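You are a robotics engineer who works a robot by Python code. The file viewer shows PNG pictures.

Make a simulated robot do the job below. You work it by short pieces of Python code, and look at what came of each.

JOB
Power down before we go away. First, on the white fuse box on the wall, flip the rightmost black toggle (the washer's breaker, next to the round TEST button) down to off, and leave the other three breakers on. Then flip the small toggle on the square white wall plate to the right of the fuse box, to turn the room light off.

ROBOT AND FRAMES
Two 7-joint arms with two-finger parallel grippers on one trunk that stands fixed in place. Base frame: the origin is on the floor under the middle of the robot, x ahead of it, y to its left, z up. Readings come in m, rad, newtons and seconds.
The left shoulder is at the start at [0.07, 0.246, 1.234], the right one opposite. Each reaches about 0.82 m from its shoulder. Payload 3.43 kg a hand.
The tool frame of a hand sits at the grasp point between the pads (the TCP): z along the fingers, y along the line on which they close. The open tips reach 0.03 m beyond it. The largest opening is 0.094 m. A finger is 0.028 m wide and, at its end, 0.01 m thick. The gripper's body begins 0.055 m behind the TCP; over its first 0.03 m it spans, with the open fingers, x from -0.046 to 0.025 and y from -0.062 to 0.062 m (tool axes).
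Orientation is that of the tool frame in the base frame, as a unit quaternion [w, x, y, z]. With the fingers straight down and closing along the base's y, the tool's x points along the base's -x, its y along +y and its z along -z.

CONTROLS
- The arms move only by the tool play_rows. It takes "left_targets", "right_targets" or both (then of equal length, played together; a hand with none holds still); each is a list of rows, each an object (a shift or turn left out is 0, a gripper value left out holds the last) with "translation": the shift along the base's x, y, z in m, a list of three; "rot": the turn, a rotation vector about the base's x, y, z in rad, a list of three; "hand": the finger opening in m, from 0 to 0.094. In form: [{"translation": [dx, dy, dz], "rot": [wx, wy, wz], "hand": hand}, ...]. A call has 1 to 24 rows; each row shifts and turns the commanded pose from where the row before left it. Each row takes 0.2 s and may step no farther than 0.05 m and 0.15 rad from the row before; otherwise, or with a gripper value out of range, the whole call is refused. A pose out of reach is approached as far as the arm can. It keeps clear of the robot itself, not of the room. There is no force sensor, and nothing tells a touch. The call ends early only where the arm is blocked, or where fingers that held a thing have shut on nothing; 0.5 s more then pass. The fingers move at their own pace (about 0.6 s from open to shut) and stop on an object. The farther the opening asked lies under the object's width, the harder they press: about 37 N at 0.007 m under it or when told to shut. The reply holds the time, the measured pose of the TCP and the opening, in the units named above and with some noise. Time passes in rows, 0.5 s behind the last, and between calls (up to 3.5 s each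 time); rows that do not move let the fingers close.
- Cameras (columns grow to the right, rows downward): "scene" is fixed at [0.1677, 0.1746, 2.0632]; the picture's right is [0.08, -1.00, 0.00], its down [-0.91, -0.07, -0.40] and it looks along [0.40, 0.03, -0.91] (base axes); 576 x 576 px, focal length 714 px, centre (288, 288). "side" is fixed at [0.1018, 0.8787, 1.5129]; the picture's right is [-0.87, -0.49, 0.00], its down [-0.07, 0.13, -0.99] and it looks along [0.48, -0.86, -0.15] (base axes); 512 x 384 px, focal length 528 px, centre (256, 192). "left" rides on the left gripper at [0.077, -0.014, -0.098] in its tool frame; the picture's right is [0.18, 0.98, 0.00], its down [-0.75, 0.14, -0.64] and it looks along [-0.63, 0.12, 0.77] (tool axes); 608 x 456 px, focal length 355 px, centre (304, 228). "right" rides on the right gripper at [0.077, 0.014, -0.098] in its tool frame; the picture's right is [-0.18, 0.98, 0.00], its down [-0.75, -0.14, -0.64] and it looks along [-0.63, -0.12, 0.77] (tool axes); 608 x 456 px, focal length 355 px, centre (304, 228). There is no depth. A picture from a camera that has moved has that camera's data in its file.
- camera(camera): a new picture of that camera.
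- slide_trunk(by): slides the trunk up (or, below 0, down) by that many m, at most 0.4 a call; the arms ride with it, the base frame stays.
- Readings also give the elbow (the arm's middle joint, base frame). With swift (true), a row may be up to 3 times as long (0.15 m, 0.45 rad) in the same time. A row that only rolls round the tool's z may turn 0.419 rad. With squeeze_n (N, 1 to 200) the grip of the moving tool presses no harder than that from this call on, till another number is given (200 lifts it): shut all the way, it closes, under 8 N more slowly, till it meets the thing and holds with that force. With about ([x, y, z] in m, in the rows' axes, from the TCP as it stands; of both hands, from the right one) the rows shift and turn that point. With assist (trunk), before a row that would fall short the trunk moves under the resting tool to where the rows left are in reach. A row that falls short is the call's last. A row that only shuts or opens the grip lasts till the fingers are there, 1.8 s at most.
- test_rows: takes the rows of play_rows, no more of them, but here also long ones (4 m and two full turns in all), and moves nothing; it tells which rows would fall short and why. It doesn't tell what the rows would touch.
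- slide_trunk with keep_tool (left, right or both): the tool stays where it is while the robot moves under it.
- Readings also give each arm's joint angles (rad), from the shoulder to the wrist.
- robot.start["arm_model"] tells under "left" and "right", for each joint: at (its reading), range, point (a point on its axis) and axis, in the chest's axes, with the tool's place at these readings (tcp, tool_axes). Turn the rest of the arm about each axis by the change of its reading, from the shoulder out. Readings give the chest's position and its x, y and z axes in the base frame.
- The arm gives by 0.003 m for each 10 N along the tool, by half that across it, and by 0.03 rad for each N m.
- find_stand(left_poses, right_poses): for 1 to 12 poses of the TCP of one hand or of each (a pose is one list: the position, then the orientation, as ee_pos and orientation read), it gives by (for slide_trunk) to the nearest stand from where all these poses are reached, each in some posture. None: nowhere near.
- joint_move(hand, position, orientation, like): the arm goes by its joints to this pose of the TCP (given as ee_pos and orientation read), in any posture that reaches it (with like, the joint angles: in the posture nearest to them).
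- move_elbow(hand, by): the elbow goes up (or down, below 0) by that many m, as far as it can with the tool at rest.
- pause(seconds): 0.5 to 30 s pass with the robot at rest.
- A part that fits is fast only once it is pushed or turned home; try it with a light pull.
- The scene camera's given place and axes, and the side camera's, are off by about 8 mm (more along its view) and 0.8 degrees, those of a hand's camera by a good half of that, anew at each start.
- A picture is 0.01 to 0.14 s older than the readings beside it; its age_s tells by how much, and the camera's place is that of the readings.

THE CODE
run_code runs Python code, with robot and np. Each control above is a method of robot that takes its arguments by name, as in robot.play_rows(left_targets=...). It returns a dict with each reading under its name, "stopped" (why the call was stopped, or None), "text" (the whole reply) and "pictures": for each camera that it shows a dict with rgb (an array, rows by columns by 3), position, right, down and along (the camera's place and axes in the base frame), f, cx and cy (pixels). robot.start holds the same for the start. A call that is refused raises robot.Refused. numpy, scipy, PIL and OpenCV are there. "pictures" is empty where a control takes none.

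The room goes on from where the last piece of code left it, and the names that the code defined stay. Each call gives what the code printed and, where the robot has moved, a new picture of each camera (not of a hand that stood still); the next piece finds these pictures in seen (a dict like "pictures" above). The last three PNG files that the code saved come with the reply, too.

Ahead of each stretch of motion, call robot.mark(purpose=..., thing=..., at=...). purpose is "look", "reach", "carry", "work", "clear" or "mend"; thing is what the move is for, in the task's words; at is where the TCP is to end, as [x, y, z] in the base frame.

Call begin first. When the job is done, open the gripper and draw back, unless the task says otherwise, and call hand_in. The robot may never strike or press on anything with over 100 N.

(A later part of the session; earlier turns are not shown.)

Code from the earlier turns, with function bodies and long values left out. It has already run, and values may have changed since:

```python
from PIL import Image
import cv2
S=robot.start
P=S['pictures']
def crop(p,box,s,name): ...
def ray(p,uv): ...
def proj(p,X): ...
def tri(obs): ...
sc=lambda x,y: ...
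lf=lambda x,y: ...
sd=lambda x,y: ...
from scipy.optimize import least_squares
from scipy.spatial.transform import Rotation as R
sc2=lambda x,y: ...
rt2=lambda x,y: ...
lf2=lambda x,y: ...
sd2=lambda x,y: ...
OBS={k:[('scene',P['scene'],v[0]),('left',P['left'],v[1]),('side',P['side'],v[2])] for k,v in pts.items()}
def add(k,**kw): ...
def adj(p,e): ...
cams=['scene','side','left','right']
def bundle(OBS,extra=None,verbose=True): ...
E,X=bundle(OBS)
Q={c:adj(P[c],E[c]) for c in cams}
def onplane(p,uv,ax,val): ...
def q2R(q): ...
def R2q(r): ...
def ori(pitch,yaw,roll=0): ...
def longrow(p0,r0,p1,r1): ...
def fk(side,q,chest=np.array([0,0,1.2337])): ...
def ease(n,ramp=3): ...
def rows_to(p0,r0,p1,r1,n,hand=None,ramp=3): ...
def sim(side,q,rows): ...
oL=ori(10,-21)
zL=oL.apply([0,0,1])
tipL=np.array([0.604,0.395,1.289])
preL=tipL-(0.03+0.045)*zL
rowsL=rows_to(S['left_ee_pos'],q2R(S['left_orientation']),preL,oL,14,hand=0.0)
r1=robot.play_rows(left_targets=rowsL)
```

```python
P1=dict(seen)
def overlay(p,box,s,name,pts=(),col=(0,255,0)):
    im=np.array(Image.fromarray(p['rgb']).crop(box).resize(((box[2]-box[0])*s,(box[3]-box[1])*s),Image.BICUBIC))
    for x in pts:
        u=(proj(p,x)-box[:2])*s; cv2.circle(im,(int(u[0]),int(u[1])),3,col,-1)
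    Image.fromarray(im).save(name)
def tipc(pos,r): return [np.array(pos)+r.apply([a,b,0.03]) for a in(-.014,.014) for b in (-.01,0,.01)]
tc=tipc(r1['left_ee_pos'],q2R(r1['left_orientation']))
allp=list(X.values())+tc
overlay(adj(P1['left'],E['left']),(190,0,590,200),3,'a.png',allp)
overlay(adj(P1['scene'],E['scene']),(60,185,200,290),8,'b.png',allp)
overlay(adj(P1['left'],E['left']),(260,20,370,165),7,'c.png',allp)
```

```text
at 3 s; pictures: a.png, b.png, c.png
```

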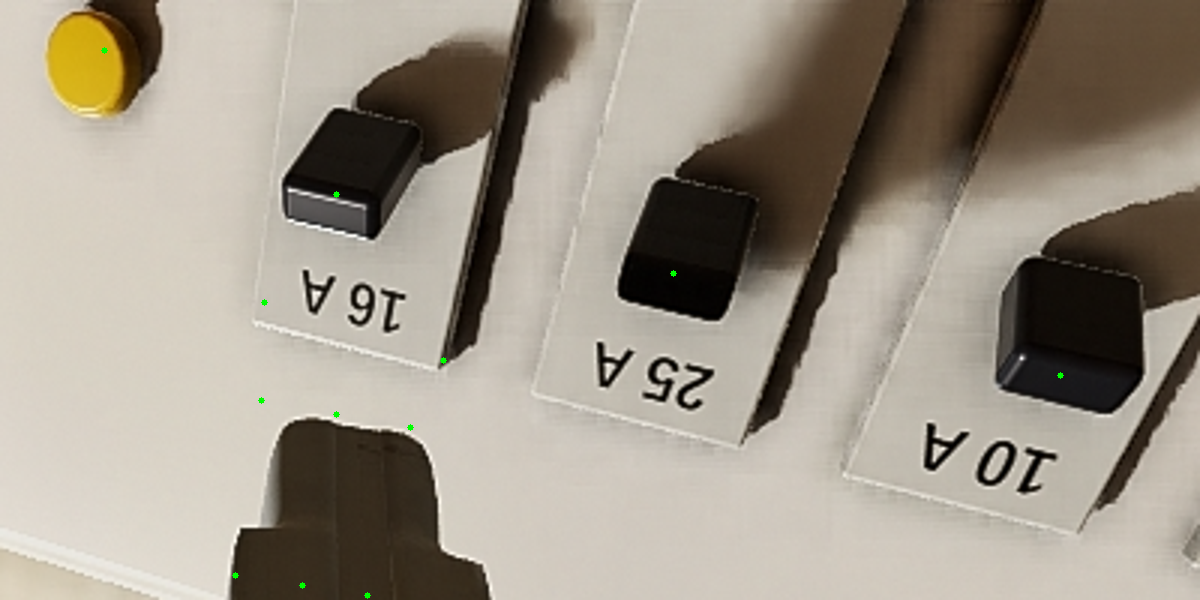

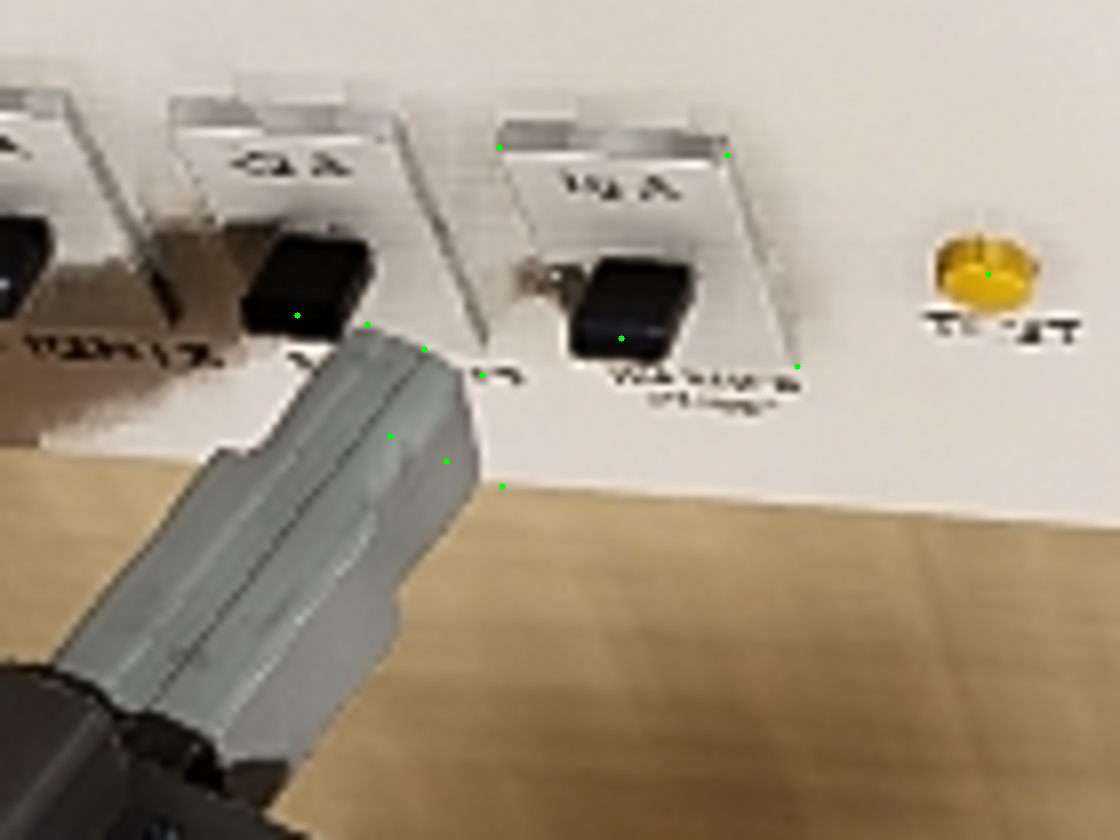

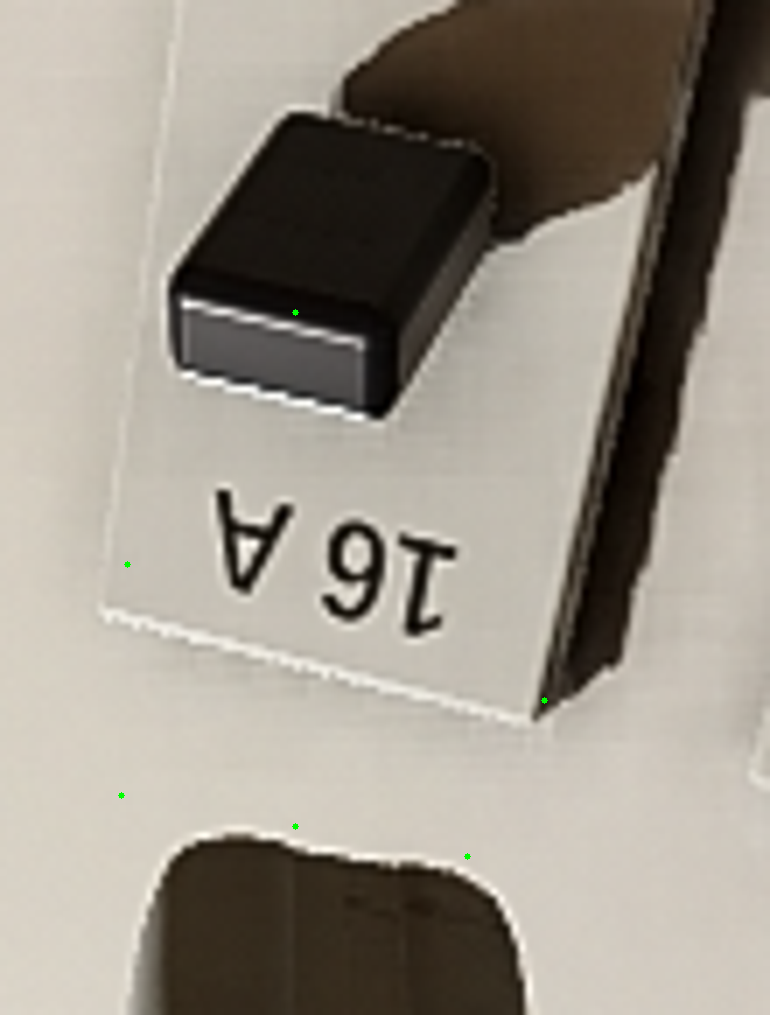

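```python
l3=lambda x,y:(190+x/3,y/3)
for k,uv in {'test':l3(86,63),'wash':l3(327,213),'sock':l3(673,290),'light':l3(1060,384),'plate_tl':l3(438,369),'plate_tr':l3(253,322)}.items():
    OBS[k].append(('left',P1['left'],uv))
def extra(E,X):
    return [np.array([(X['plate_tl'][0]-X['plate_tr'][0])/.001,(X['plate_tl'][2]-X['plate_tr'][2])/.0005,(X['plate_br'][0]-X['plate_tr'][0])/.0005,(X['wash'][2]-X['light'][2])/.0005]),
      (proj(adj(P1['scene'],E['scene']),tc[1])-[60+424/8,185+349/8])/1.0,
      (proj(adj(P1['left'],E['left']),tc[4])-[260+296/7,20+845/7])/np.array([1,2.5])]
E,X=bundle(OBS,extra)
```

```text
cost 23.97988617298893
scene [-0.0013  0.0031  0.0029  0.0064  0.0066 -0.0059]
side [ 0.0013 -0.0005  0.0047  0.0093  0.004   0.001 ]
left [0.0008 0.0003 0.0009 0.0018 0.0031 0.0067]
right [ 0.001  -0.0029  0.0015  0.0043  0.0025 -0.0004]
test [0.6144 0.3404 1.2508] [0.0009 0.0007 0.0009] [0.6 0.3 0.5 0.5]
wash [0.5918 0.3952 1.2626] [0.0009 0.0005 0.0009] [0.6 0.8 0.1 0.3]
sock [0.5917 0.4475 1.2619] [0.0009 0.0005 0.0009] [0.3 0.9 0.3 0.5]
light [0.5914 0.4991 1.2622] [0.0009 0.0007 0.0009] [0.4 0.1 0.2 0.3]
plate_tl [0.6122 0.4131 1.2854] [0.0008 0.0005 0.0009] [0.5 0.5 0.8 0.2]
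plate_tr [0.6131 0.3776 1.2856] [0.0008 0.0006 0.0009] [0.8 0.5 0.4 0.4]
plate_br [0.6136 0.3779 1.2153] [0.0009 0.0008 0.0013] [0.9 0.8 1.2]
w_tl [0.6707 0.0879 1.1386] [0.002  0.002  0.0024] [0.4 0.3 0.4 0.4]
w_tr [0.6716 0.0103 1.1382] [0.0023 0.0024 0.0028] [0.6 0.6 0.3]
w_bl [0.6698 0.0872 1.064 ] [0.0021 0.0021 0.0029] [0.4 0.5 0.2 0.3]
w_br [0.6711 0.01   1.0626] [0.0024 0.0025 0.0032] [0.3 0.3 0.1]
w_tipL [0.6507 0.0597 1.1124] [0.002  0.0021 0.0026] [0.5 0.4 0.2 0.1]
w_tipR [0.6512 0.0386 1.1115] [0.0021 0.0022 0.0028] [0.1 0.1 0.1]
vac_red [0.5876 0.1003 0.7225] [0.003  0.0028 0.0077] [0.7 0.2 0.8]
at 3 s; pictures: none, as the robot has not moved
```

```python
edge=np.array([0.014,0,0.03])
aboveL=np.array([0.6012,0.394,1.275])-oL.apply(edge)
downL=np.array([0.5995,0.394,1.2485])-oL.apply(edge)
ra=rows_to(preL,oL,aboveL,oL,5,ramp=2); rb=rows_to(aboveL,oL,downL,oL,6,ramp=2)
t=robot.test_rows(left_targets=ra+rb)['text'];print(t,aboveL,downL)
if 'every row' in t:
    robot.mark(purpose="reach",thing="rightmost black toggle (the washer's breaker)",at=aboveL.tolist())
    r2=robot.play_rows(left_targets=ra); print(r2['stopped'],r2['left_ee_pos'],r2['left_orientation'])
    if r2['stopped'] is None and np.linalg.norm(r2['left_ee_pos']-aboveL)<0.0025:
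        robot.mark(purpose="work",thing="rightmost black toggle (the washer's breaker)",at=downL.tolist())
        r3=robot.play_rows(left_targets=rb); print(r3['text'])
```

```text
every row is in reach [0.5759 0.4037 1.294 ] [0.5742 0.4037 1.2675]
None [0.5762, 0.4036, 1.2929] [0.633, 0.139, 0.752, -0.118]
time_s: 6.2
left_ee_pos: [0.5745, 0.4031, 1.2679]
left_orientation: [0.634, 0.139, 0.752, -0.117]
left_width: 0.0
left_joint angles: [2.683, -0.033, -0.717, 1.937, 2.449, -1.47, -1.791]
left_elbow: [0.2177, 0.2571, 1.4841]
right_ee_pos: [0.3595, -0.0026, 1.4958]
right_orientation: [0.0, 0.0, 1.0, 0.0]
right_width: 0.0939
right_joint angles: [2.915, -0.068, 0.857, 0.904, 1.054, -2.754, 1.986]
right_elbow: [0.154, -0.2022, 1.5094]
left joints allow a turn about the tool's z of: [1.571, -5.061]
trunk travel left (down, up): [-0.814, 0.026]
chest position: [0.0001, 0.0008, 1.2341]
chest axes: [[1.0, 0.0, -0.0004], [0.0, 1.0, -0.0002], [0.0004, 0.0002, 1.0]]
at 6 s; pictures: scene, left, side
```

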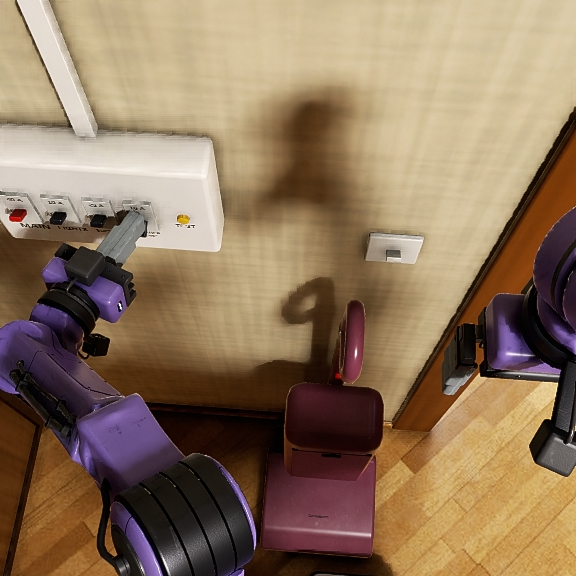

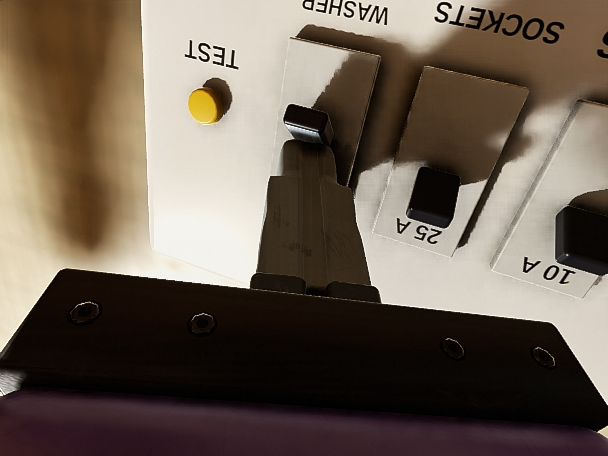

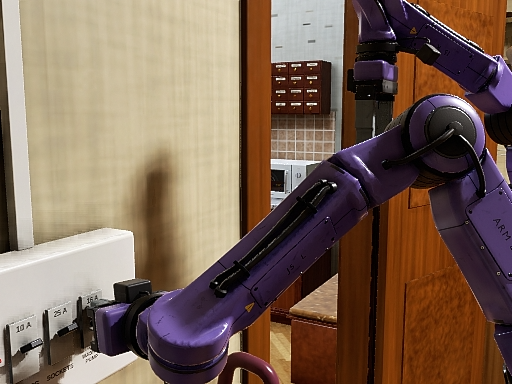

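```python
P3=dict(seen); pl=adj(P3['left'],E['left'])
arc=[np.array([0.6125-0.0238*np.cos(a),0.3952,1.2505+0.0238*np.sin(a)]) for a in np.radians([30,15,0,-15,-30])]
overlay(pl,(255,60,385,190),7,'a.png',arc)
print(onplane(pl,(305,116),0,0.592))
backL=downL-0.09*zL+[0,0.01,0.005]
rc=rows_to(downL,oL,backL,oL,6,ramp=2)
print(backL,robot.test_rows(left_targets=rc)['text'])
oR=ori(14,23); zR=oR.apply([0,0,1])
aboveR=np.array([0.659,0.050,1.126])-oR.apply(edge)
preR=aboveR-0.05*zR+[0,0,0.005]
rowsR=rows_to(r3['right_ee_pos'],q2R(r3['right_orientation']),preR,oR,15,hand=0.0)
print(preR,robot.test_rows(right_targets=rowsR+[{'translation':(aboveR-preR).tolist()},{'translation':[0,0,-0.03]},{'translation':(-0.1*zR).tolist()}])['text'])
sim('right',r3['right_joint angles'],rowsR)
# clearance of the hand to the vacuum handle (box x .48-.625, y .082-.115, z<1.105)
import itertools
def box(xs,ys,zs): return np.array(list(itertools.product(np.linspace(*xs,6),np.linspace(*ys,6),np.linspace(*zs,6))))
hand=np.vstack([box((-.014,.014),(-.018,.018),(-.055,.03)),box((-.046,.025),(-.062,.062),(-.085,-.055)),box((-.045,.045),(-.05,.05),(-.2,-.085)),box((.06,.105),(-.008,.036),(-.13,-.085))])
def clr(p,r):
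    w=p+r.apply(hand);d=np.maximum(0,np.maximum(np.array([.48,.082,0])-w,w-np.array([.62,.115,1.105])));return np.linalg.norm(d,axis=1).min()
p=np.array(r3['right_ee_pos']);r=q2R(r3['right_orientation']);o=[]
for row in rowsR: p=p+row['translation'];r=R.from_rotvec(row['rot'])*r;o.append(clr(p,r))
print(np.round(o,3),clr(aboveR,oR),clr(aboveR-[0,0,.03],oR))
```

```text
[0.592  0.3965 1.2375]
[0.4914 0.4455 1.2881] every row is in reach
[0.5907 0.021  1.1639] every row is in reach
[ 2.92 -0.04  0.87  0.97  0.88 -2.58  1.83] [ 0.15 -0.21  1.51] [ 0.36 -0.01  1.68]
[ 2.94  0.    0.89  1.08  0.63 -2.33  1.64] [ 0.15 -0.22  1.51] [ 0.36 -0.01  1.66]
[ 2.96  0.06  0.9   1.24  0.38 -2.04  1.45] [ 0.14 -0.24  1.52] [ 0.36 -0.01  1.63]
[ 2.97  0.11  0.9   1.38  0.17 -1.78  1.33] [ 0.14 -0.26  1.52] [ 0.36 -0.01  1.6 ]
[ 2.97  0.15  0.9   1.51 -0.02 -1.55  1.25] [ 0.14 -0.27  1.52] [ 0.36 -0.02  1.57]
[ 2.97  0.18  0.89  1.63 -0.19 -1.33  1.2 ] [ 0.14 -0.27  1.52] [ 0.36 -0.02  1.53]
[ 2.97  0.18  0.85  1.74 -0.37 -1.1   1.17] [ 0.14 -0.28  1.51] [ 0.36 -0.02  1.5 ]
[ 2.97  0.17  0.81  1.83 -0.55 -0.88  1.18] [ 0.14 -0.27  1.51] [ 0.36 -0.03  1.46]
[ 2.97  0.12  0.74  1.9  -0.78 -0.65  1.25] [ 0.14 -0.26  1.52] [ 0.37 -0.03  1.42]
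[ 2.97  0.04  0.67  1.96 -1.11 -0.42  1.46] [ 0.14 -0.24  1.52] [ 0.38 -0.04  1.38]
[ 2.81  0.11  0.71  2.   -1.75 -0.51  1.99] [ 0.19 -0.26  1.5 ] [ 0.38 -0.04  1.34]
[ 2.62  0.19  0.76  2.01 -2.12 -0.7   2.26] [ 0.23 -0.28  1.47] [ 0.39 -0.05  1.3 ]
[ 2.45  0.23  0.78  2.   -2.39 -0.84  2.42] [ 0.27 -0.29  1.44] [ 0.41 -0.05  1.25]
[ 2.34  0.24  0.78  1.97 -2.55 -0.93  2.5 ] [ 0.29 -0.3   1.42] [ 0.42 -0.05  1.22]
[ 2.29  0.24  0.78  1.95 -2.62 -0.96  2.54] [ 0.3  -0.3   1.41] [ 0.42 -0.05  1.21]
[0.373 0.354 0.326 0.298 0.268 0.24  0.213 0.188 0.164 0.14  0.117 0.094
 0.072 0.058 0.051] 0.03195844081303686 0.008242296463015464
at 6 s; pictures: scene, side, a.png
```

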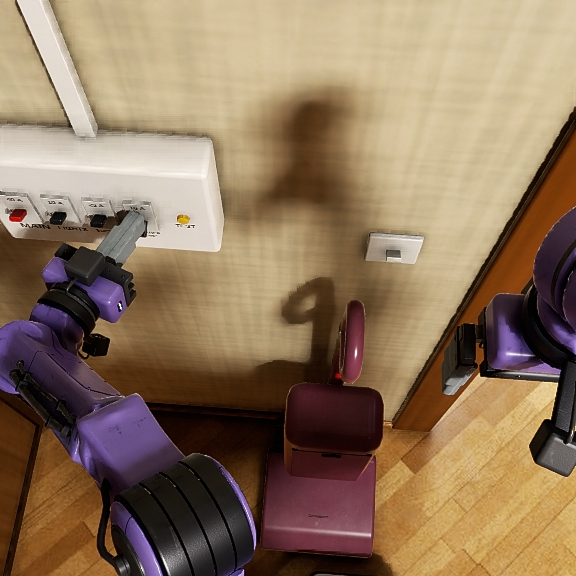

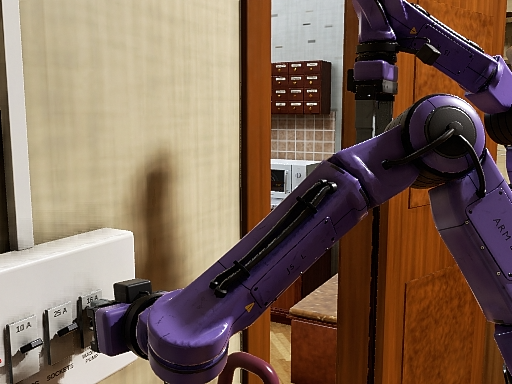

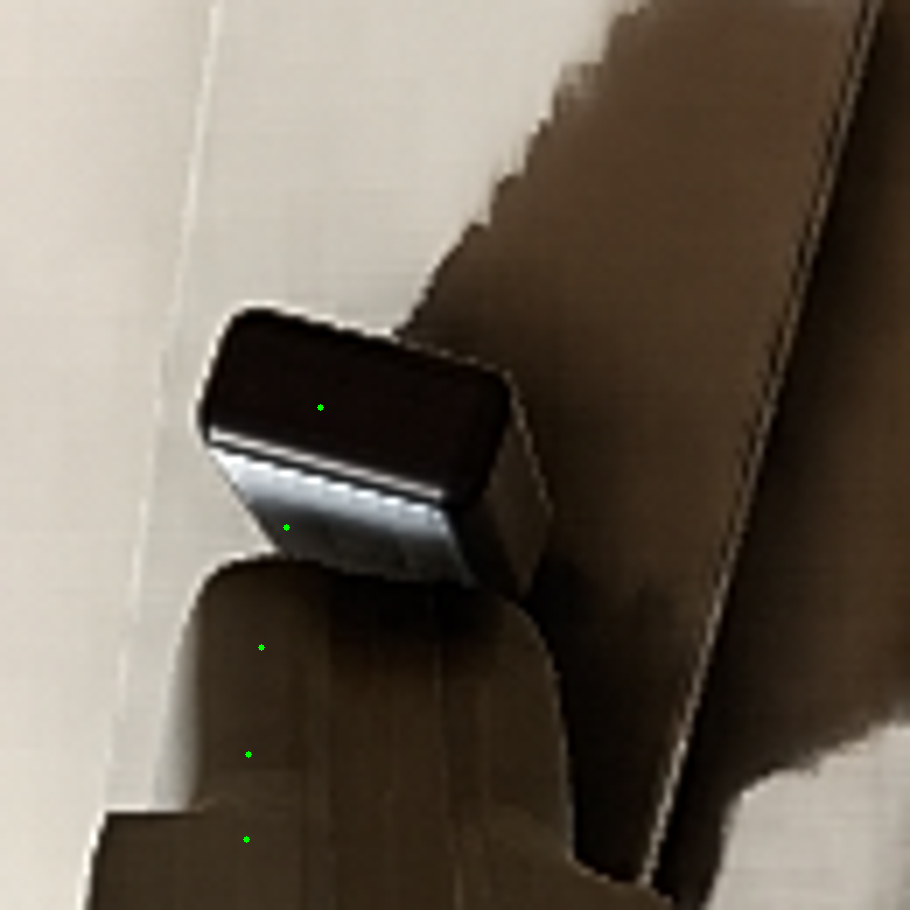

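```python
backL=downL-0.11*zL+[0,0.02,0.005]
rc=rows_to(downL,oL,backL,oL,7,ramp=2)
for row in rc[4:]: row['hand']=0.094
t=robot.test_rows(left_targets=rc)['text'];print(t)
if 'every row' in t:
    robot.mark(purpose="clear",thing="rightmost black toggle (the washer's breaker)",at=backL.tolist())
    r4=robot.play_rows(left_targets=rc); print(r4['text'])
    for pit,yaw in [(14,28),(17,27),(20,25),(18,30)]:
        oR=ori(pit,yaw); zR=oR.apply([0,0,1])
        aboveR=np.array([0.659,0.050,1.126])-oR.apply(edge)
        preR=aboveR-0.05*zR
        rowsR=rows_to(r4['right_ee_pos'],q2R(r4['right_orientation']),preR,oR,17,hand=0.0)
        print(pit,yaw,clr(aboveR-[0,0,.028],oR),robot.test_rows(right_targets=rowsR+[{'translation':(aboveR-preR).tolist()},{'translation':[0,0,-0.03]},{'translation':(-0.1*zR).tolist()}])['text'])
```

```text
every row is in reach
time_s: 8.1
left_ee_pos: [0.4736, 0.4641, 1.2919]
left_orientation: [0.633, 0.139, 0.753, -0.117]
left_width: 0.0937
left_joint angles: [2.822, 0.007, -0.983, 2.061, 2.318, -1.726, -1.681]
left_elbow: [0.1778, 0.2723, 1.5051]
right_ee_pos: [0.3593, -0.0026, 1.4958]
right_orientation: [0.0, 0.0, 1.0, 0.001]
right_width: 0.0939
right_joint angles: [2.915, -0.068, 0.857, 0.902, 1.059, -2.758, 1.99]
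right_elbow: [0.153, -0.2036, 1.5087]
left joints allow a turn about the tool's z of: [1.571, -4.712]
trunk travel left (down, up): [-0.814, 0.026]
chest position: [-0.0, 0.0007, 1.2339]
chest axes: [[1.0, 0.0, -0.0003], [0.0, 1.0, -0.0001], [0.0003, 0.0001, 1.0]]
14 28 0.01746706900232926 every row is in reach
17 27 0.016804680160418667 every row is in reach
20 25 0.01619097697242684 every row is in reach
18 30 0.02224282195532643 every row is in reach
at 8 s; pictures: scene, left, side
```

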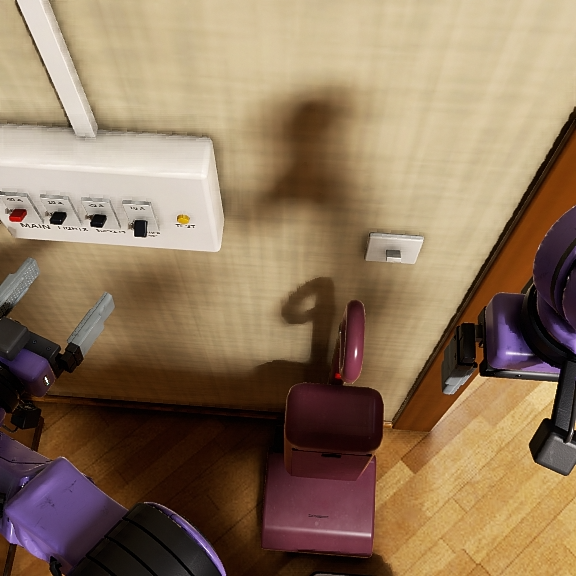

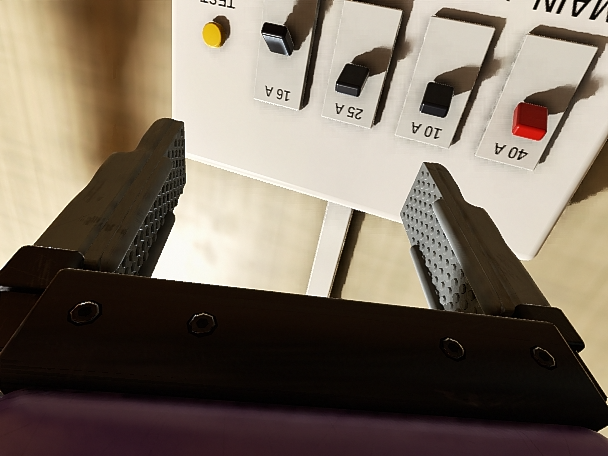

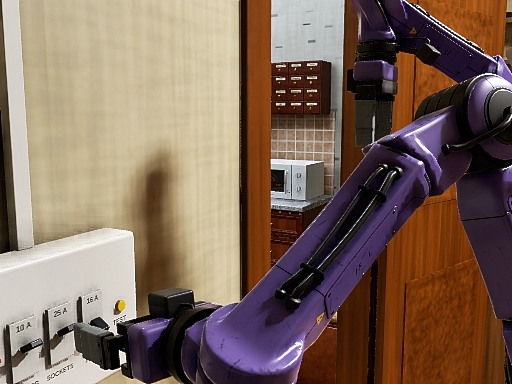

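```python
Q={c:adj(P[c],E[c]) for c in cams}
for uv in [(68,89),(88,130),(40,228),(268,60)]: print(onplane(Q['right'],uv,2,0))
oR=ori(14,27); zR=oR.apply([0,0,1])
aboveR=np.array([0.659,0.051,1.125])-oR.apply(edge)
preR=aboveR-0.045*zR
rowsR=rows_to(r4['right_ee_pos'],q2R(r4['right_orientation']),preR,oR,18,hand=0.0)
sim('right',r4['right_joint angles'],rowsR+[{'translation':(aboveR-preR).tolist()},{'translation':[0,0,-0.03]}])
print(robot.test_rows(right_targets=rowsR+[{'translation':(aboveR-preR).tolist()},{'translation':[0,0,-0.03]},{'translation':(-0.1*zR).tolist()}])['text'])
```

```text
[ 0.6115 -1.0997  0.    ]
[ 0.8013 -1.1213  0.    ]
[ 1.2996 -1.7371  0.    ]
[ 0.6578 -0.207   0.    ]
[ 2.92 -0.05  0.87  0.95  0.91 -2.61  1.86] [ 0.15 -0.21  1.51] [ 0.36 -0.01  1.68]
[ 2.94 -0.01  0.89  1.05  0.69 -2.39  1.68] [ 0.15 -0.22  1.51] [ 0.36 -0.01  1.66]
[ 2.95  0.05  0.9   1.19  0.46 -2.13  1.5 ] [ 0.14 -0.24  1.52] [ 0.36 -0.01  1.64]
[ 2.96  0.09  0.9   1.31  0.28 -1.91  1.37] [ 0.14 -0.25  1.52] [ 0.36 -0.01  1.62]
[ 2.97  0.13  0.9   1.42  0.12 -1.71  1.28] [ 0.14 -0.26  1.52] [ 0.36 -0.02  1.59]
[ 2.97  0.16  0.89  1.53 -0.03 -1.51  1.21] [ 0.14 -0.27  1.52] [ 0.36 -0.02  1.56]
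[ 2.97  0.18  0.88  1.62 -0.17 -1.33  1.16] [ 0.14 -0.28  1.51] [ 0.36 -0.02  1.53]
[ 2.96  0.19  0.85  1.71 -0.3  -1.14  1.13] [ 0.14 -0.28  1.51] [ 0.36 -0.03  1.51]
[ 2.96  0.19  0.82  1.79 -0.45 -0.95  1.11] [ 0.14 -0.28  1.51] [ 0.37 -0.03  1.47]
[ 2.96  0.16  0.76  1.86 -0.59 -0.75  1.11] [ 0.14 -0.27  1.51] [ 0.37 -0.04  1.44]
[ 2.97  0.11  0.7   1.92 -0.77 -0.55  1.16] [ 0.14 -0.26  1.52] [ 0.38 -0.04  1.41]
[ 2.97  0.03  0.63  1.96 -1.05 -0.34  1.33] [ 0.14 -0.24  1.52] [ 0.38 -0.05  1.38]
[ 2.83  0.11  0.68  1.99 -1.7  -0.41  1.88] [ 0.18 -0.26  1.5 ] [ 0.39 -0.05  1.34]
[ 2.64  0.22  0.75  2.   -2.07 -0.59  2.13] [ 0.23 -0.29  1.48] [ 0.4  -0.05  1.31]
[ 2.48  0.28  0.79  2.   -2.32 -0.72  2.27] [ 0.26 -0.31  1.45] [ 0.41 -0.06  1.27]
[ 2.34  0.32  0.82  1.98 -2.54 -0.81  2.37] [ 0.29 -0.32  1.41] [ 0.42 -0.06  1.24]
[ 2.24  0.33  0.83  1.95 -2.68 -0.86  2.42] [ 0.3  -0.32  1.39] [ 0.43 -0.06  1.21]
[ 2.2   0.33  0.83  1.93 -2.74 -0.89  2.45] [ 0.31 -0.32  1.38] [ 0.43 -0.07  1.2 ]
[ 2.12  0.24  0.83  1.74 -2.77 -0.8   2.43] [ 0.32 -0.29  1.37] [ 0.47 -0.05  1.19]
[ 2.04  0.23  0.83  1.72 -2.84 -0.84  2.47] [ 0.33 -0.29  1.35] [ 0.47 -0.05  1.16]
every row is in reach
at 8 s; pictures: scene, side
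```

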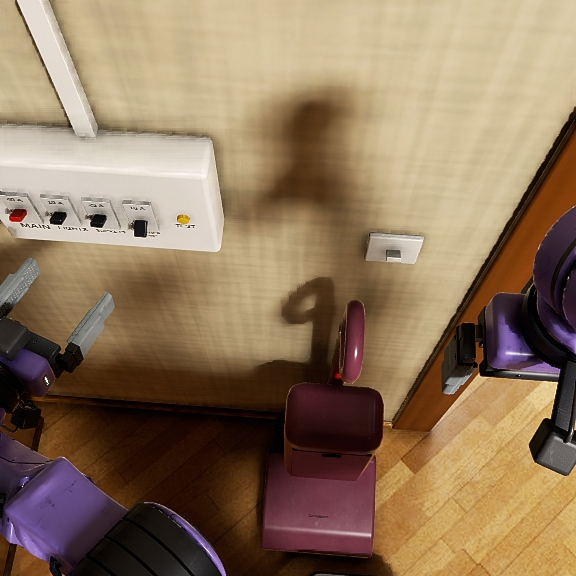

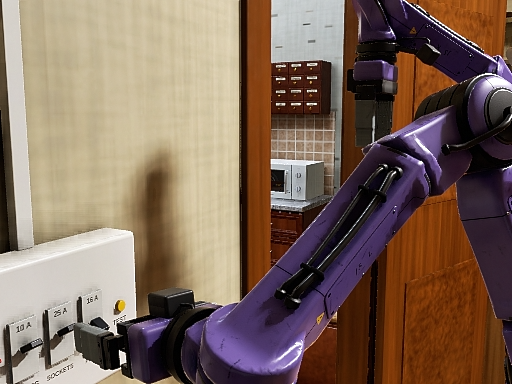

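```python
oR=ori(15,25); zR=oR.apply([0,0,1])
aboveR=np.array([0.658,0.051,1.125])-oR.apply(edge)
preR=aboveR-0.04*zR
rowsR=rows_to(r4['right_ee_pos'],q2R(r4['right_orientation']),preR,oR,18,hand=0.0)
t=robot.test_rows(right_targets=rowsR+[{'translation':(aboveR-preR).tolist()},{'translation':[0,0,-0.03]},{'translation':(-0.1*zR).tolist()}])['text'];print(t,clr(preR,oR))
if 'every row' in t:
    robot.mark(purpose="reach",thing="small toggle on the square white wall plate",at=preR.tolist())
    r5=robot.play_rows(right_targets=rowsR); print(preR,R2q(oR),r5['text'])
```

```text
every row is in reach 0.043396212569994236
[0.6    0.024  1.1566] [np.float64(0.5943313524298388), np.float64(-0.1717130906891393), np.float64(0.7745476983615948), np.float64(0.13176008867505534)] time_s: 12.2
left_ee_pos: [0.4733, 0.4621, 1.2915]
left_orientation: [0.633, 0.139, 0.752, -0.117]
left_width: 0.0937
left_joint angles: [2.822, 0.007, -0.983, 2.059, 2.318, -1.724, -1.681]
left_elbow: [0.1752, 0.2726, 1.5043]
right_ee_pos: [0.598, 0.0236, 1.1537]
right_orientation: [0.594, -0.169, 0.775, 0.131]
right_width: 0.0001
right_joint angles: [2.032, 0.415, 1.016, 1.911, -2.623, -0.97, 2.206]
right_elbow: [0.3212, -0.3394, 1.3427]
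right joints allow a turn about the tool's z of: [2.269, -2.269]
trunk travel left (down, up): [-0.814, 0.026]
chest position: [-0.0001, 0.0006, 1.2339]
chest axes: [[1.0, 0.0, -0.0002], [0.0, 1.0, -0.0001], [0.0002, 0.0001, 1.0]]
at 12 s; pictures: scene, right, side
```

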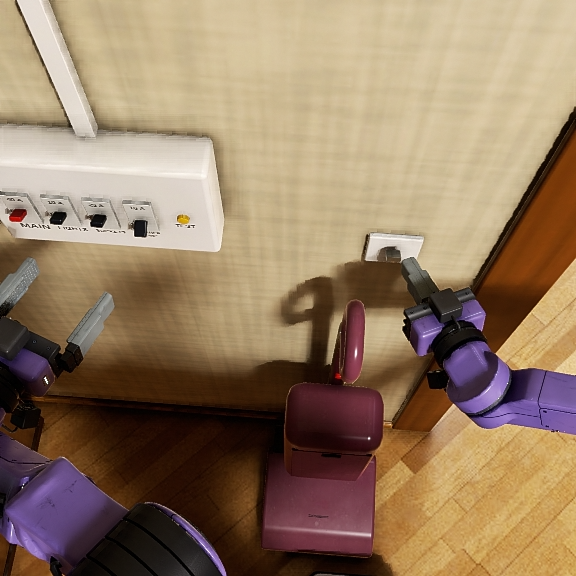

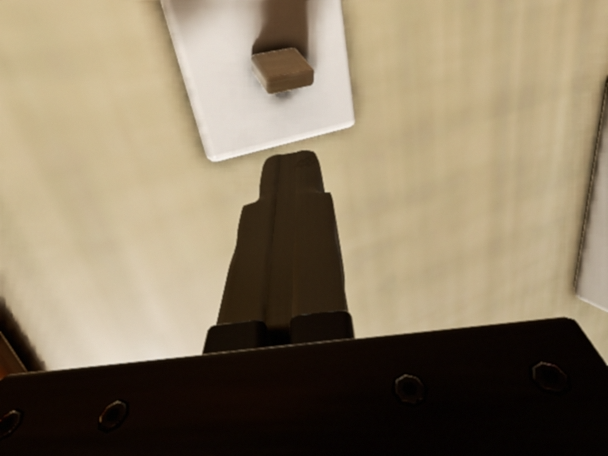

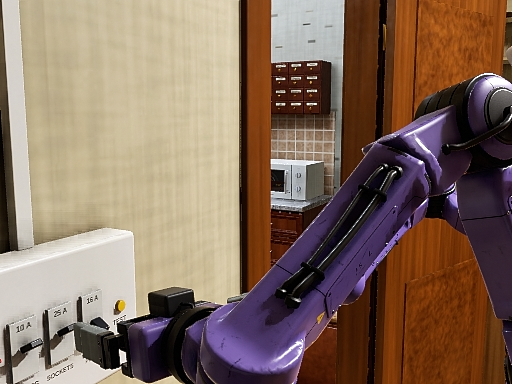

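```python
c5=robot.camera(camera='right'); print(c5['text']); P5=dict(seen); P5['right']=c5['pictures']['right']
print(r5['pictures']['right']['position'],seen['right']['position'],P5['right']['position'])
pos5=c5.get('right_ee_pos',r5['right_ee_pos']); q5=c5.get('right_orientation',r5['right_orientation'])
tcR=tipc(pos5,q2R(q5))
overlay(adj(P5['right'],E['right']),(180,20,380,190),6,'a.png',list(X.values())+tcR)
overlay(adj(P5['scene'],E['scene']),(350,215,460,315),9,'b.png',list(X.values())+tcR)
```

```text
taken
Traceback (most recent call last):
  File "code16", line 3, in <module>
    print(r5['pictures']['right']['position'],seen['right']['position'],P5['right']['position'])
          ~~~~~~~~~~~~~~^^^^^^^^^
KeyError: 'right'
at 12 s; pictures: none, as the robot has not moved
```

```python
print(c5.keys(),seen['right']['position'],P5['right']['position'])
camt=np.array([0.077,0.014,-0.098])
print(np.array(r5['right_ee_pos'])+q2R(r5['right_orientation']).apply(camt), preR+oR.apply(camt))
def Mof(p): return np.array([p['right'],p['down'],p['along']]).T
R0=q2R(S['right_orientation']); Mct=R0.as_matrix().T@Mof(P['right']); camt=R0.inv().apply(P['right']['position']-S['right_ee_pos']);print(camt)
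def tool_from_cam(p):
    r=R.from_matrix(Mof(p)@Mct.T); return p['position']-r.apply(camt),r
pos5,R5=tool_from_cam(P5['right']);print(pos5,R2q(R5))
tcR=tipc(pos5,R5)
overlay(adj(P5['right'],E['right']),(180,20,380,190),6,'a.png',list(X.values())+tcR)
overlay(adj(P5['scene'],E['scene']),(350,215,460,315),9,'b.png',list(X.values())+tcR)
```

```text
dict_keys(['stopped', 'text', 'taken', 'pictures']) [ 0.4896 -0.0111  1.1055] [ 0.4896 -0.0111  1.1055]
[ 0.488  -0.0115  1.1048] [ 0.4902 -0.0118  1.1076]
[ 0.0754  0.0147 -0.0981]
[0.5994 0.0237 1.153 ] [np.float64(0.5946057259013341), np.float64(-0.17092972700661305), np.float64(0.7744366491701621), np.float64(0.13219279697806338)]
at 12 s; pictures: a.png, b.png
```

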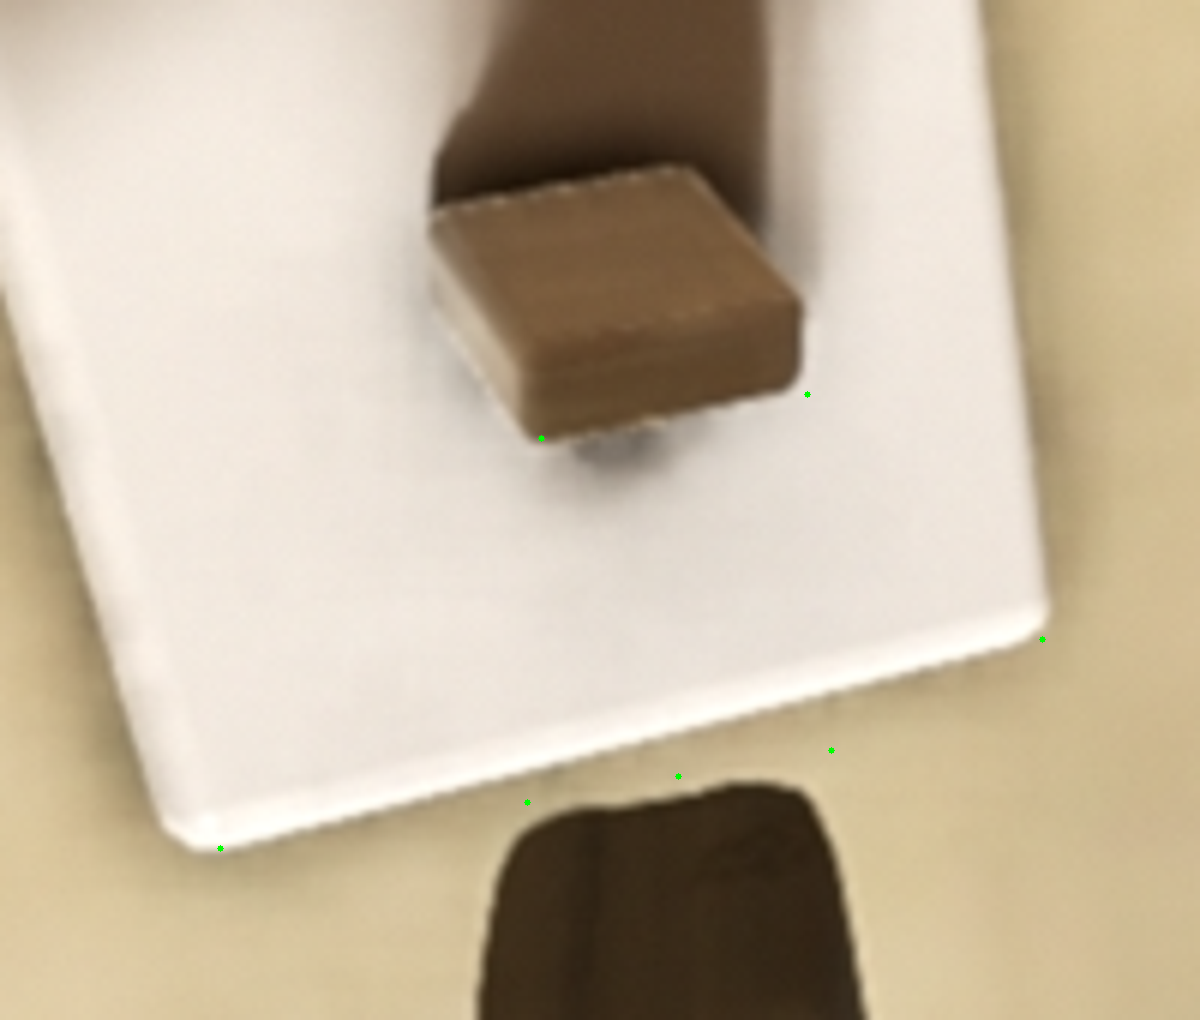

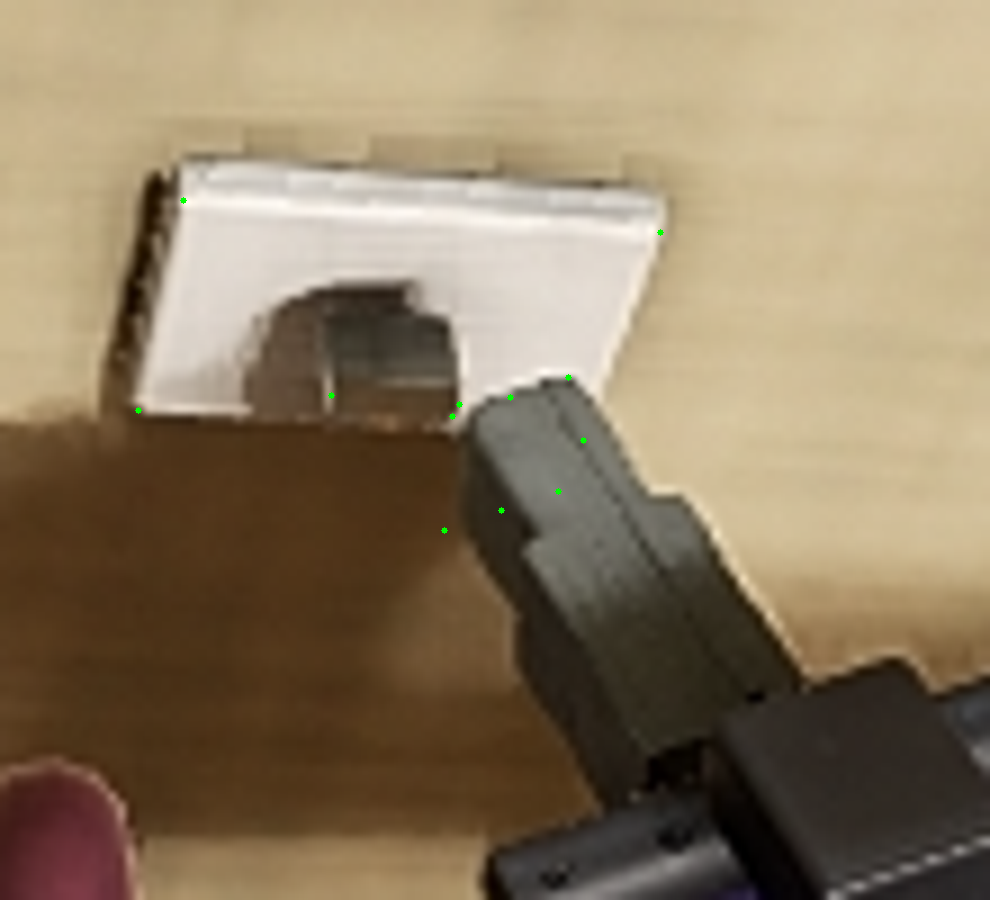

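```python
r6=lambda x,y:(180+x/6,20+y/6)
for k,uv in {'w_tl':r6(1048,610),'w_tr':r6(205,835),'w_tipL':r6(803,340),'w_tipR':r6(527,396)}.items():
    OBS[k].append(('right',P5['right'],uv))
pos5b=P5['right']['position']-R5.apply([0.077,0.014,-0.098]); tcR=tipc(pos5b,R5); print(pos5b)
def extra2(E,X):
    return extra(E,X)+[np.array([(X['w_tl'][0]-X['w_tr'][0])/.001,(X['w_tl'][2]-X['w_tr'][2])/.0005]),
      (proj(adj(P5['scene'],E['scene']),tcR[1])-[350+515/9,215+392/9])/1.0,
      (proj(adj(P5['right'],E['right']),tcR[4])-r6(662,797))/np.array([1.5,2.5])]
E,X=bundle(OBS,extra2)
pr=adj(P5['right'],E['right']); xp=(X['w_tl'][0]+X['w_tr'][0])/2
print(onplane(pr,r6(432,215),0,xp),onplane(pr,r6(688,163),0,xp),onplane(pr,r6(436,315),0,xp))
```

```text
[0.5994 0.0245 1.1546]
cost 28.29974358578936
scene [-0.0011  0.0032  0.0051  0.0059  0.0052 -0.0037]
side [ 0.0014 -0.0017  0.0044  0.0065  0.0045  0.0033]
left [0.0005 0.0002 0.0009 0.0015 0.0054 0.0097]
right [ 0.0024 -0.0029  0.007   0.0074  0.0035  0.0004]
test [0.614  0.341  1.2506] [0.0008 0.0006 0.0008] [0.5 0.3 0.4 0.4]
wash [0.5915 0.3956 1.2625] [0.0008 0.0005 0.0008] [0.6 0.8 0.1 0.2]
sock [0.5916 0.4478 1.2619] [0.0009 0.0005 0.0008] [0.3 0.7 0.2 0.3]
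light [0.5913 0.4994 1.2623] [0.0009 0.0007 0.0008] [0.3 0.3 0.2 0.2]
plate_tl [0.6119 0.4134 1.2853] [0.0008 0.0005 0.0008] [0.5 0.5 0.9 0.2]
plate_tr [0.6128 0.3781 1.2854] [0.0007 0.0005 0.0007] [0.8 0.5 0.4 0.4]
plate_br [0.6133 0.3786 1.2151] [0.0008 0.0007 0.0011] [0.9 0.8 1.2]
w_tl [0.67   0.0891 1.1373] [0.0008 0.0006 0.0008] [0.5 0.2 0.3 0.4 0.3]
w_tr [0.6701 0.0119 1.1377] [0.0009 0.0007 0.0008] [0.7 0.7 0.1 0.3]
w_bl [0.6692 0.0884 1.0628] [0.0012 0.0009 0.0015] [0.4 0.4 0.2 0.3]
w_br [0.6703 0.0116 1.0615] [0.0015 0.001  0.0018] [0.2 0.2 0. ]
w_tipL [0.6502 0.061  1.1106] [0.0009 0.0006 0.0008] [0.4 0.6 0.2 0.4 0.2]
w_tipR [0.6505 0.0398 1.1104] [0.001  0.0006 0.0009] [0.2 0.1 0.1 0.1]
vac_red [0.5876 0.1024 0.7202] [0.0023 0.0016 0.0055] [0.7 0.2 0.7]
[0.6701 0.0411 1.0972] [0.6701 0.0624 1.0968] [0.6701 0.0397 1.104 ]
at 12 s; pictures: none, as the robot has not moved
```

```python
cur=np.array([0.5992,0.0242,1.1544])
aboveR=np.array([0.6575,0.052,1.123])-oR.apply(edge)
downR=np.array([0.6565,0.052,1.0985])-oR.apply(edge)
ra=rows_to(cur,oR,aboveR,oR,5,ramp=2); rb=rows_to(aboveR,oR,downR,oR,6,ramp=2)
t=robot.test_rows(right_targets=ra+rb)['text'];print(t,aboveR,downR,clr(downR,oR))
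if 'every row' in t:
    robot.mark(purpose="reach",thing="small toggle on the square white wall plate",at=aboveR.tolist())
    r6_=robot.play_rows(right_targets=ra); print(r6_['stopped'],r6_['right_ee_pos'],r6_['right_orientation'])
    if r6_['stopped'] is None and np.linalg.norm(r6_['right_ee_pos']-aboveR)<0.003:
        robot.mark(purpose="work",thing="small toggle on the square white wall plate",at=downR.tolist())
        r7=robot.play_rows(right_targets=rb); print(r7['text'])
```

```text
every row is in reach [0.6345 0.0413 1.1443] [0.6335 0.0413 1.1198] 0.010865384153446582
None [0.6337, 0.0406, 1.1461] [0.594, -0.169, 0.775, 0.131]
time_s: 15.4
left_ee_pos: [0.4733, 0.4622, 1.2915]
left_orientation: [0.635, 0.138, 0.751, -0.117]
left_width: 0.0937
left_joint angles: [2.822, 0.007, -0.983, 2.059, 2.318, -1.724, -1.681]
left_elbow: [0.1752, 0.2726, 1.5043]
right_ee_pos: [0.6332, 0.0407, 1.1217]
right_orientation: [0.594, -0.169, 0.775, 0.131]
right_width: 0.0001
right_joint angles: [1.911, 0.321, 1.016, 1.723, -2.714, -0.906, 2.213]
right_elbow: [0.3417, -0.3137, 1.3123]
right joints allow a turn about the tool's z of: [2.443, -1.92]
trunk travel left (down, up): [-0.814, 0.026]
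chest position: [-0.0002, 0.0007, 1.2339]
chest axes: [[1.0, 0.0, -0.0001], [0.0, 1.0, -0.0001], [0.0001, 0.0001, 1.0]]
at 15 s; pictures: scene, right, side
```

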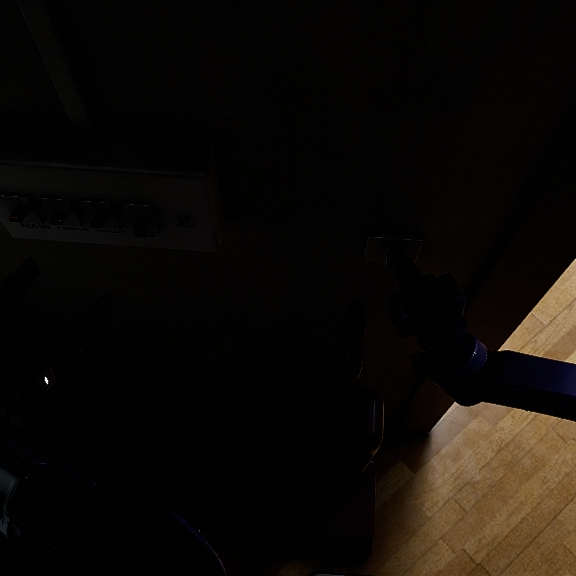

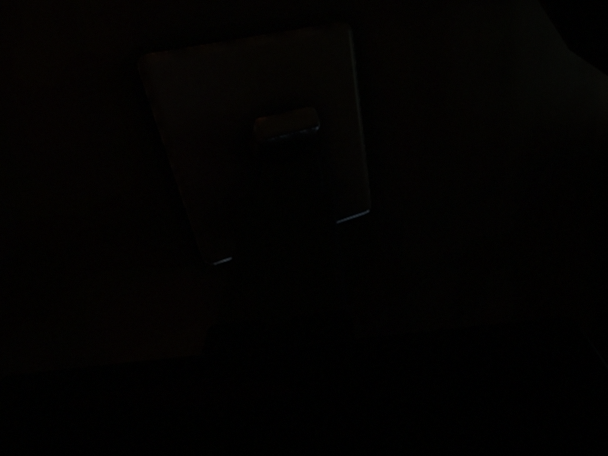

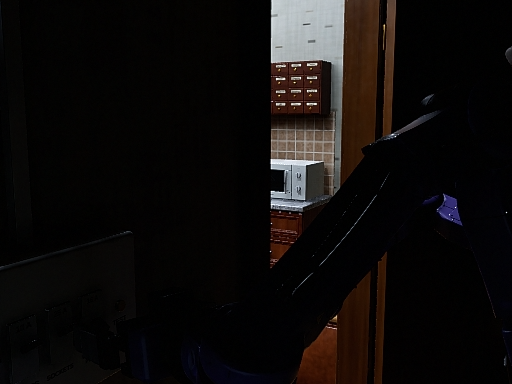

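```python
def bright(cam,n=4,g=25):
    ps=[robot.camera(camera=cam)['pictures'][cam] for _ in range(n)]
    p=dict(ps[-1]); a=np.mean([q['rgb'].astype(float) for q in ps],0)
    p['rgb']=(255*np.clip(a/g,0,1)**0.7).astype(np.uint8); return adj(p,E[cam])
pb=bright('right')
arcR=[np.array([0.670-0.0223*np.cos(a),0.0505,1.100+0.0223*np.sin(a)]) for a in np.radians([28,14,0,-14,-28])]
overlay(pb,(210,60,370,210),6,'a.png',arcR)
```

```text
at 15 s; pictures: a.png
```

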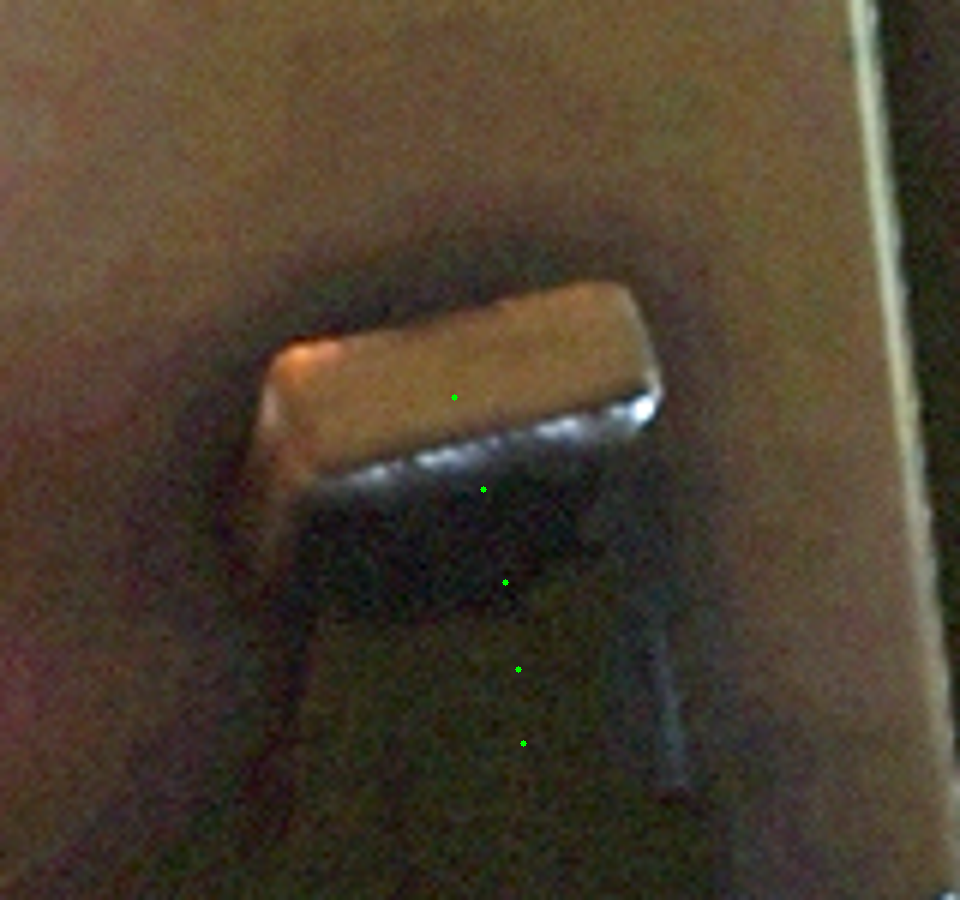

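```python
backR=downR-0.12*zR+[0,-0.015,0.03]
rc=rows_to(downR,oR,backR,oR,7,ramp=2)
for row in rc[4:]: row['hand']=0.094
t=robot.test_rows(right_targets=rc)['text'];print(t,backR,clr(backR,oR))
if 'every row' in t:
    robot.mark(purpose="clear",thing="small toggle on the square white wall plate",at=backR.tolist())
    r8=robot.play_rows(right_targets=rc); print(r8['text'])
    overlay(bright('right'),(0,0,608,456),2,'a.png',[arcR[0],arcR[-1]])
    overlay(bright('left'),(0,0,608,456),2,'b.png')
    overlay(bright('scene',g=15),(0,0,576,576),2,'c.png',[X['vac_red']])
```

```text
every row is in reach [ 0.5285 -0.0227  1.1808] 0.09491912555901193
time_s: 17.2
left_ee_pos: [0.473, 0.4619, 1.2918]
left_orientation: [0.634, 0.139, 0.752, -0.116]
left_width: 0.0937
left_joint angles: [2.824, 0.005, -0.984, 2.058, 2.316, -1.724, -1.677]
left_elbow: [0.1763, 0.2756, 1.5019]
right_ee_pos: [0.5278, -0.024, 1.1819]
right_orientation: [0.595, -0.17, 0.774, 0.133]
right_width: 0.0937
right_joint angles: [2.173, 0.648, 1.002, 2.248, -2.553, -1.077, 2.194]
right_elbow: [0.2817, -0.4029, 1.3589]
right joints allow a turn about the tool's z of: [2.094, -6.283]
trunk travel left (down, up): [-0.814, 0.026]
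chest position: [0.0002, -0.0008, 1.2317]
chest axes: [[1.0, 0.0, 0.0001], [0.0, 1.0, 0.0001], [-0.0001, -0.0001, 1.0]]
at 17 s; pictures: scene, right, side, a.png, b.png, c.png
```

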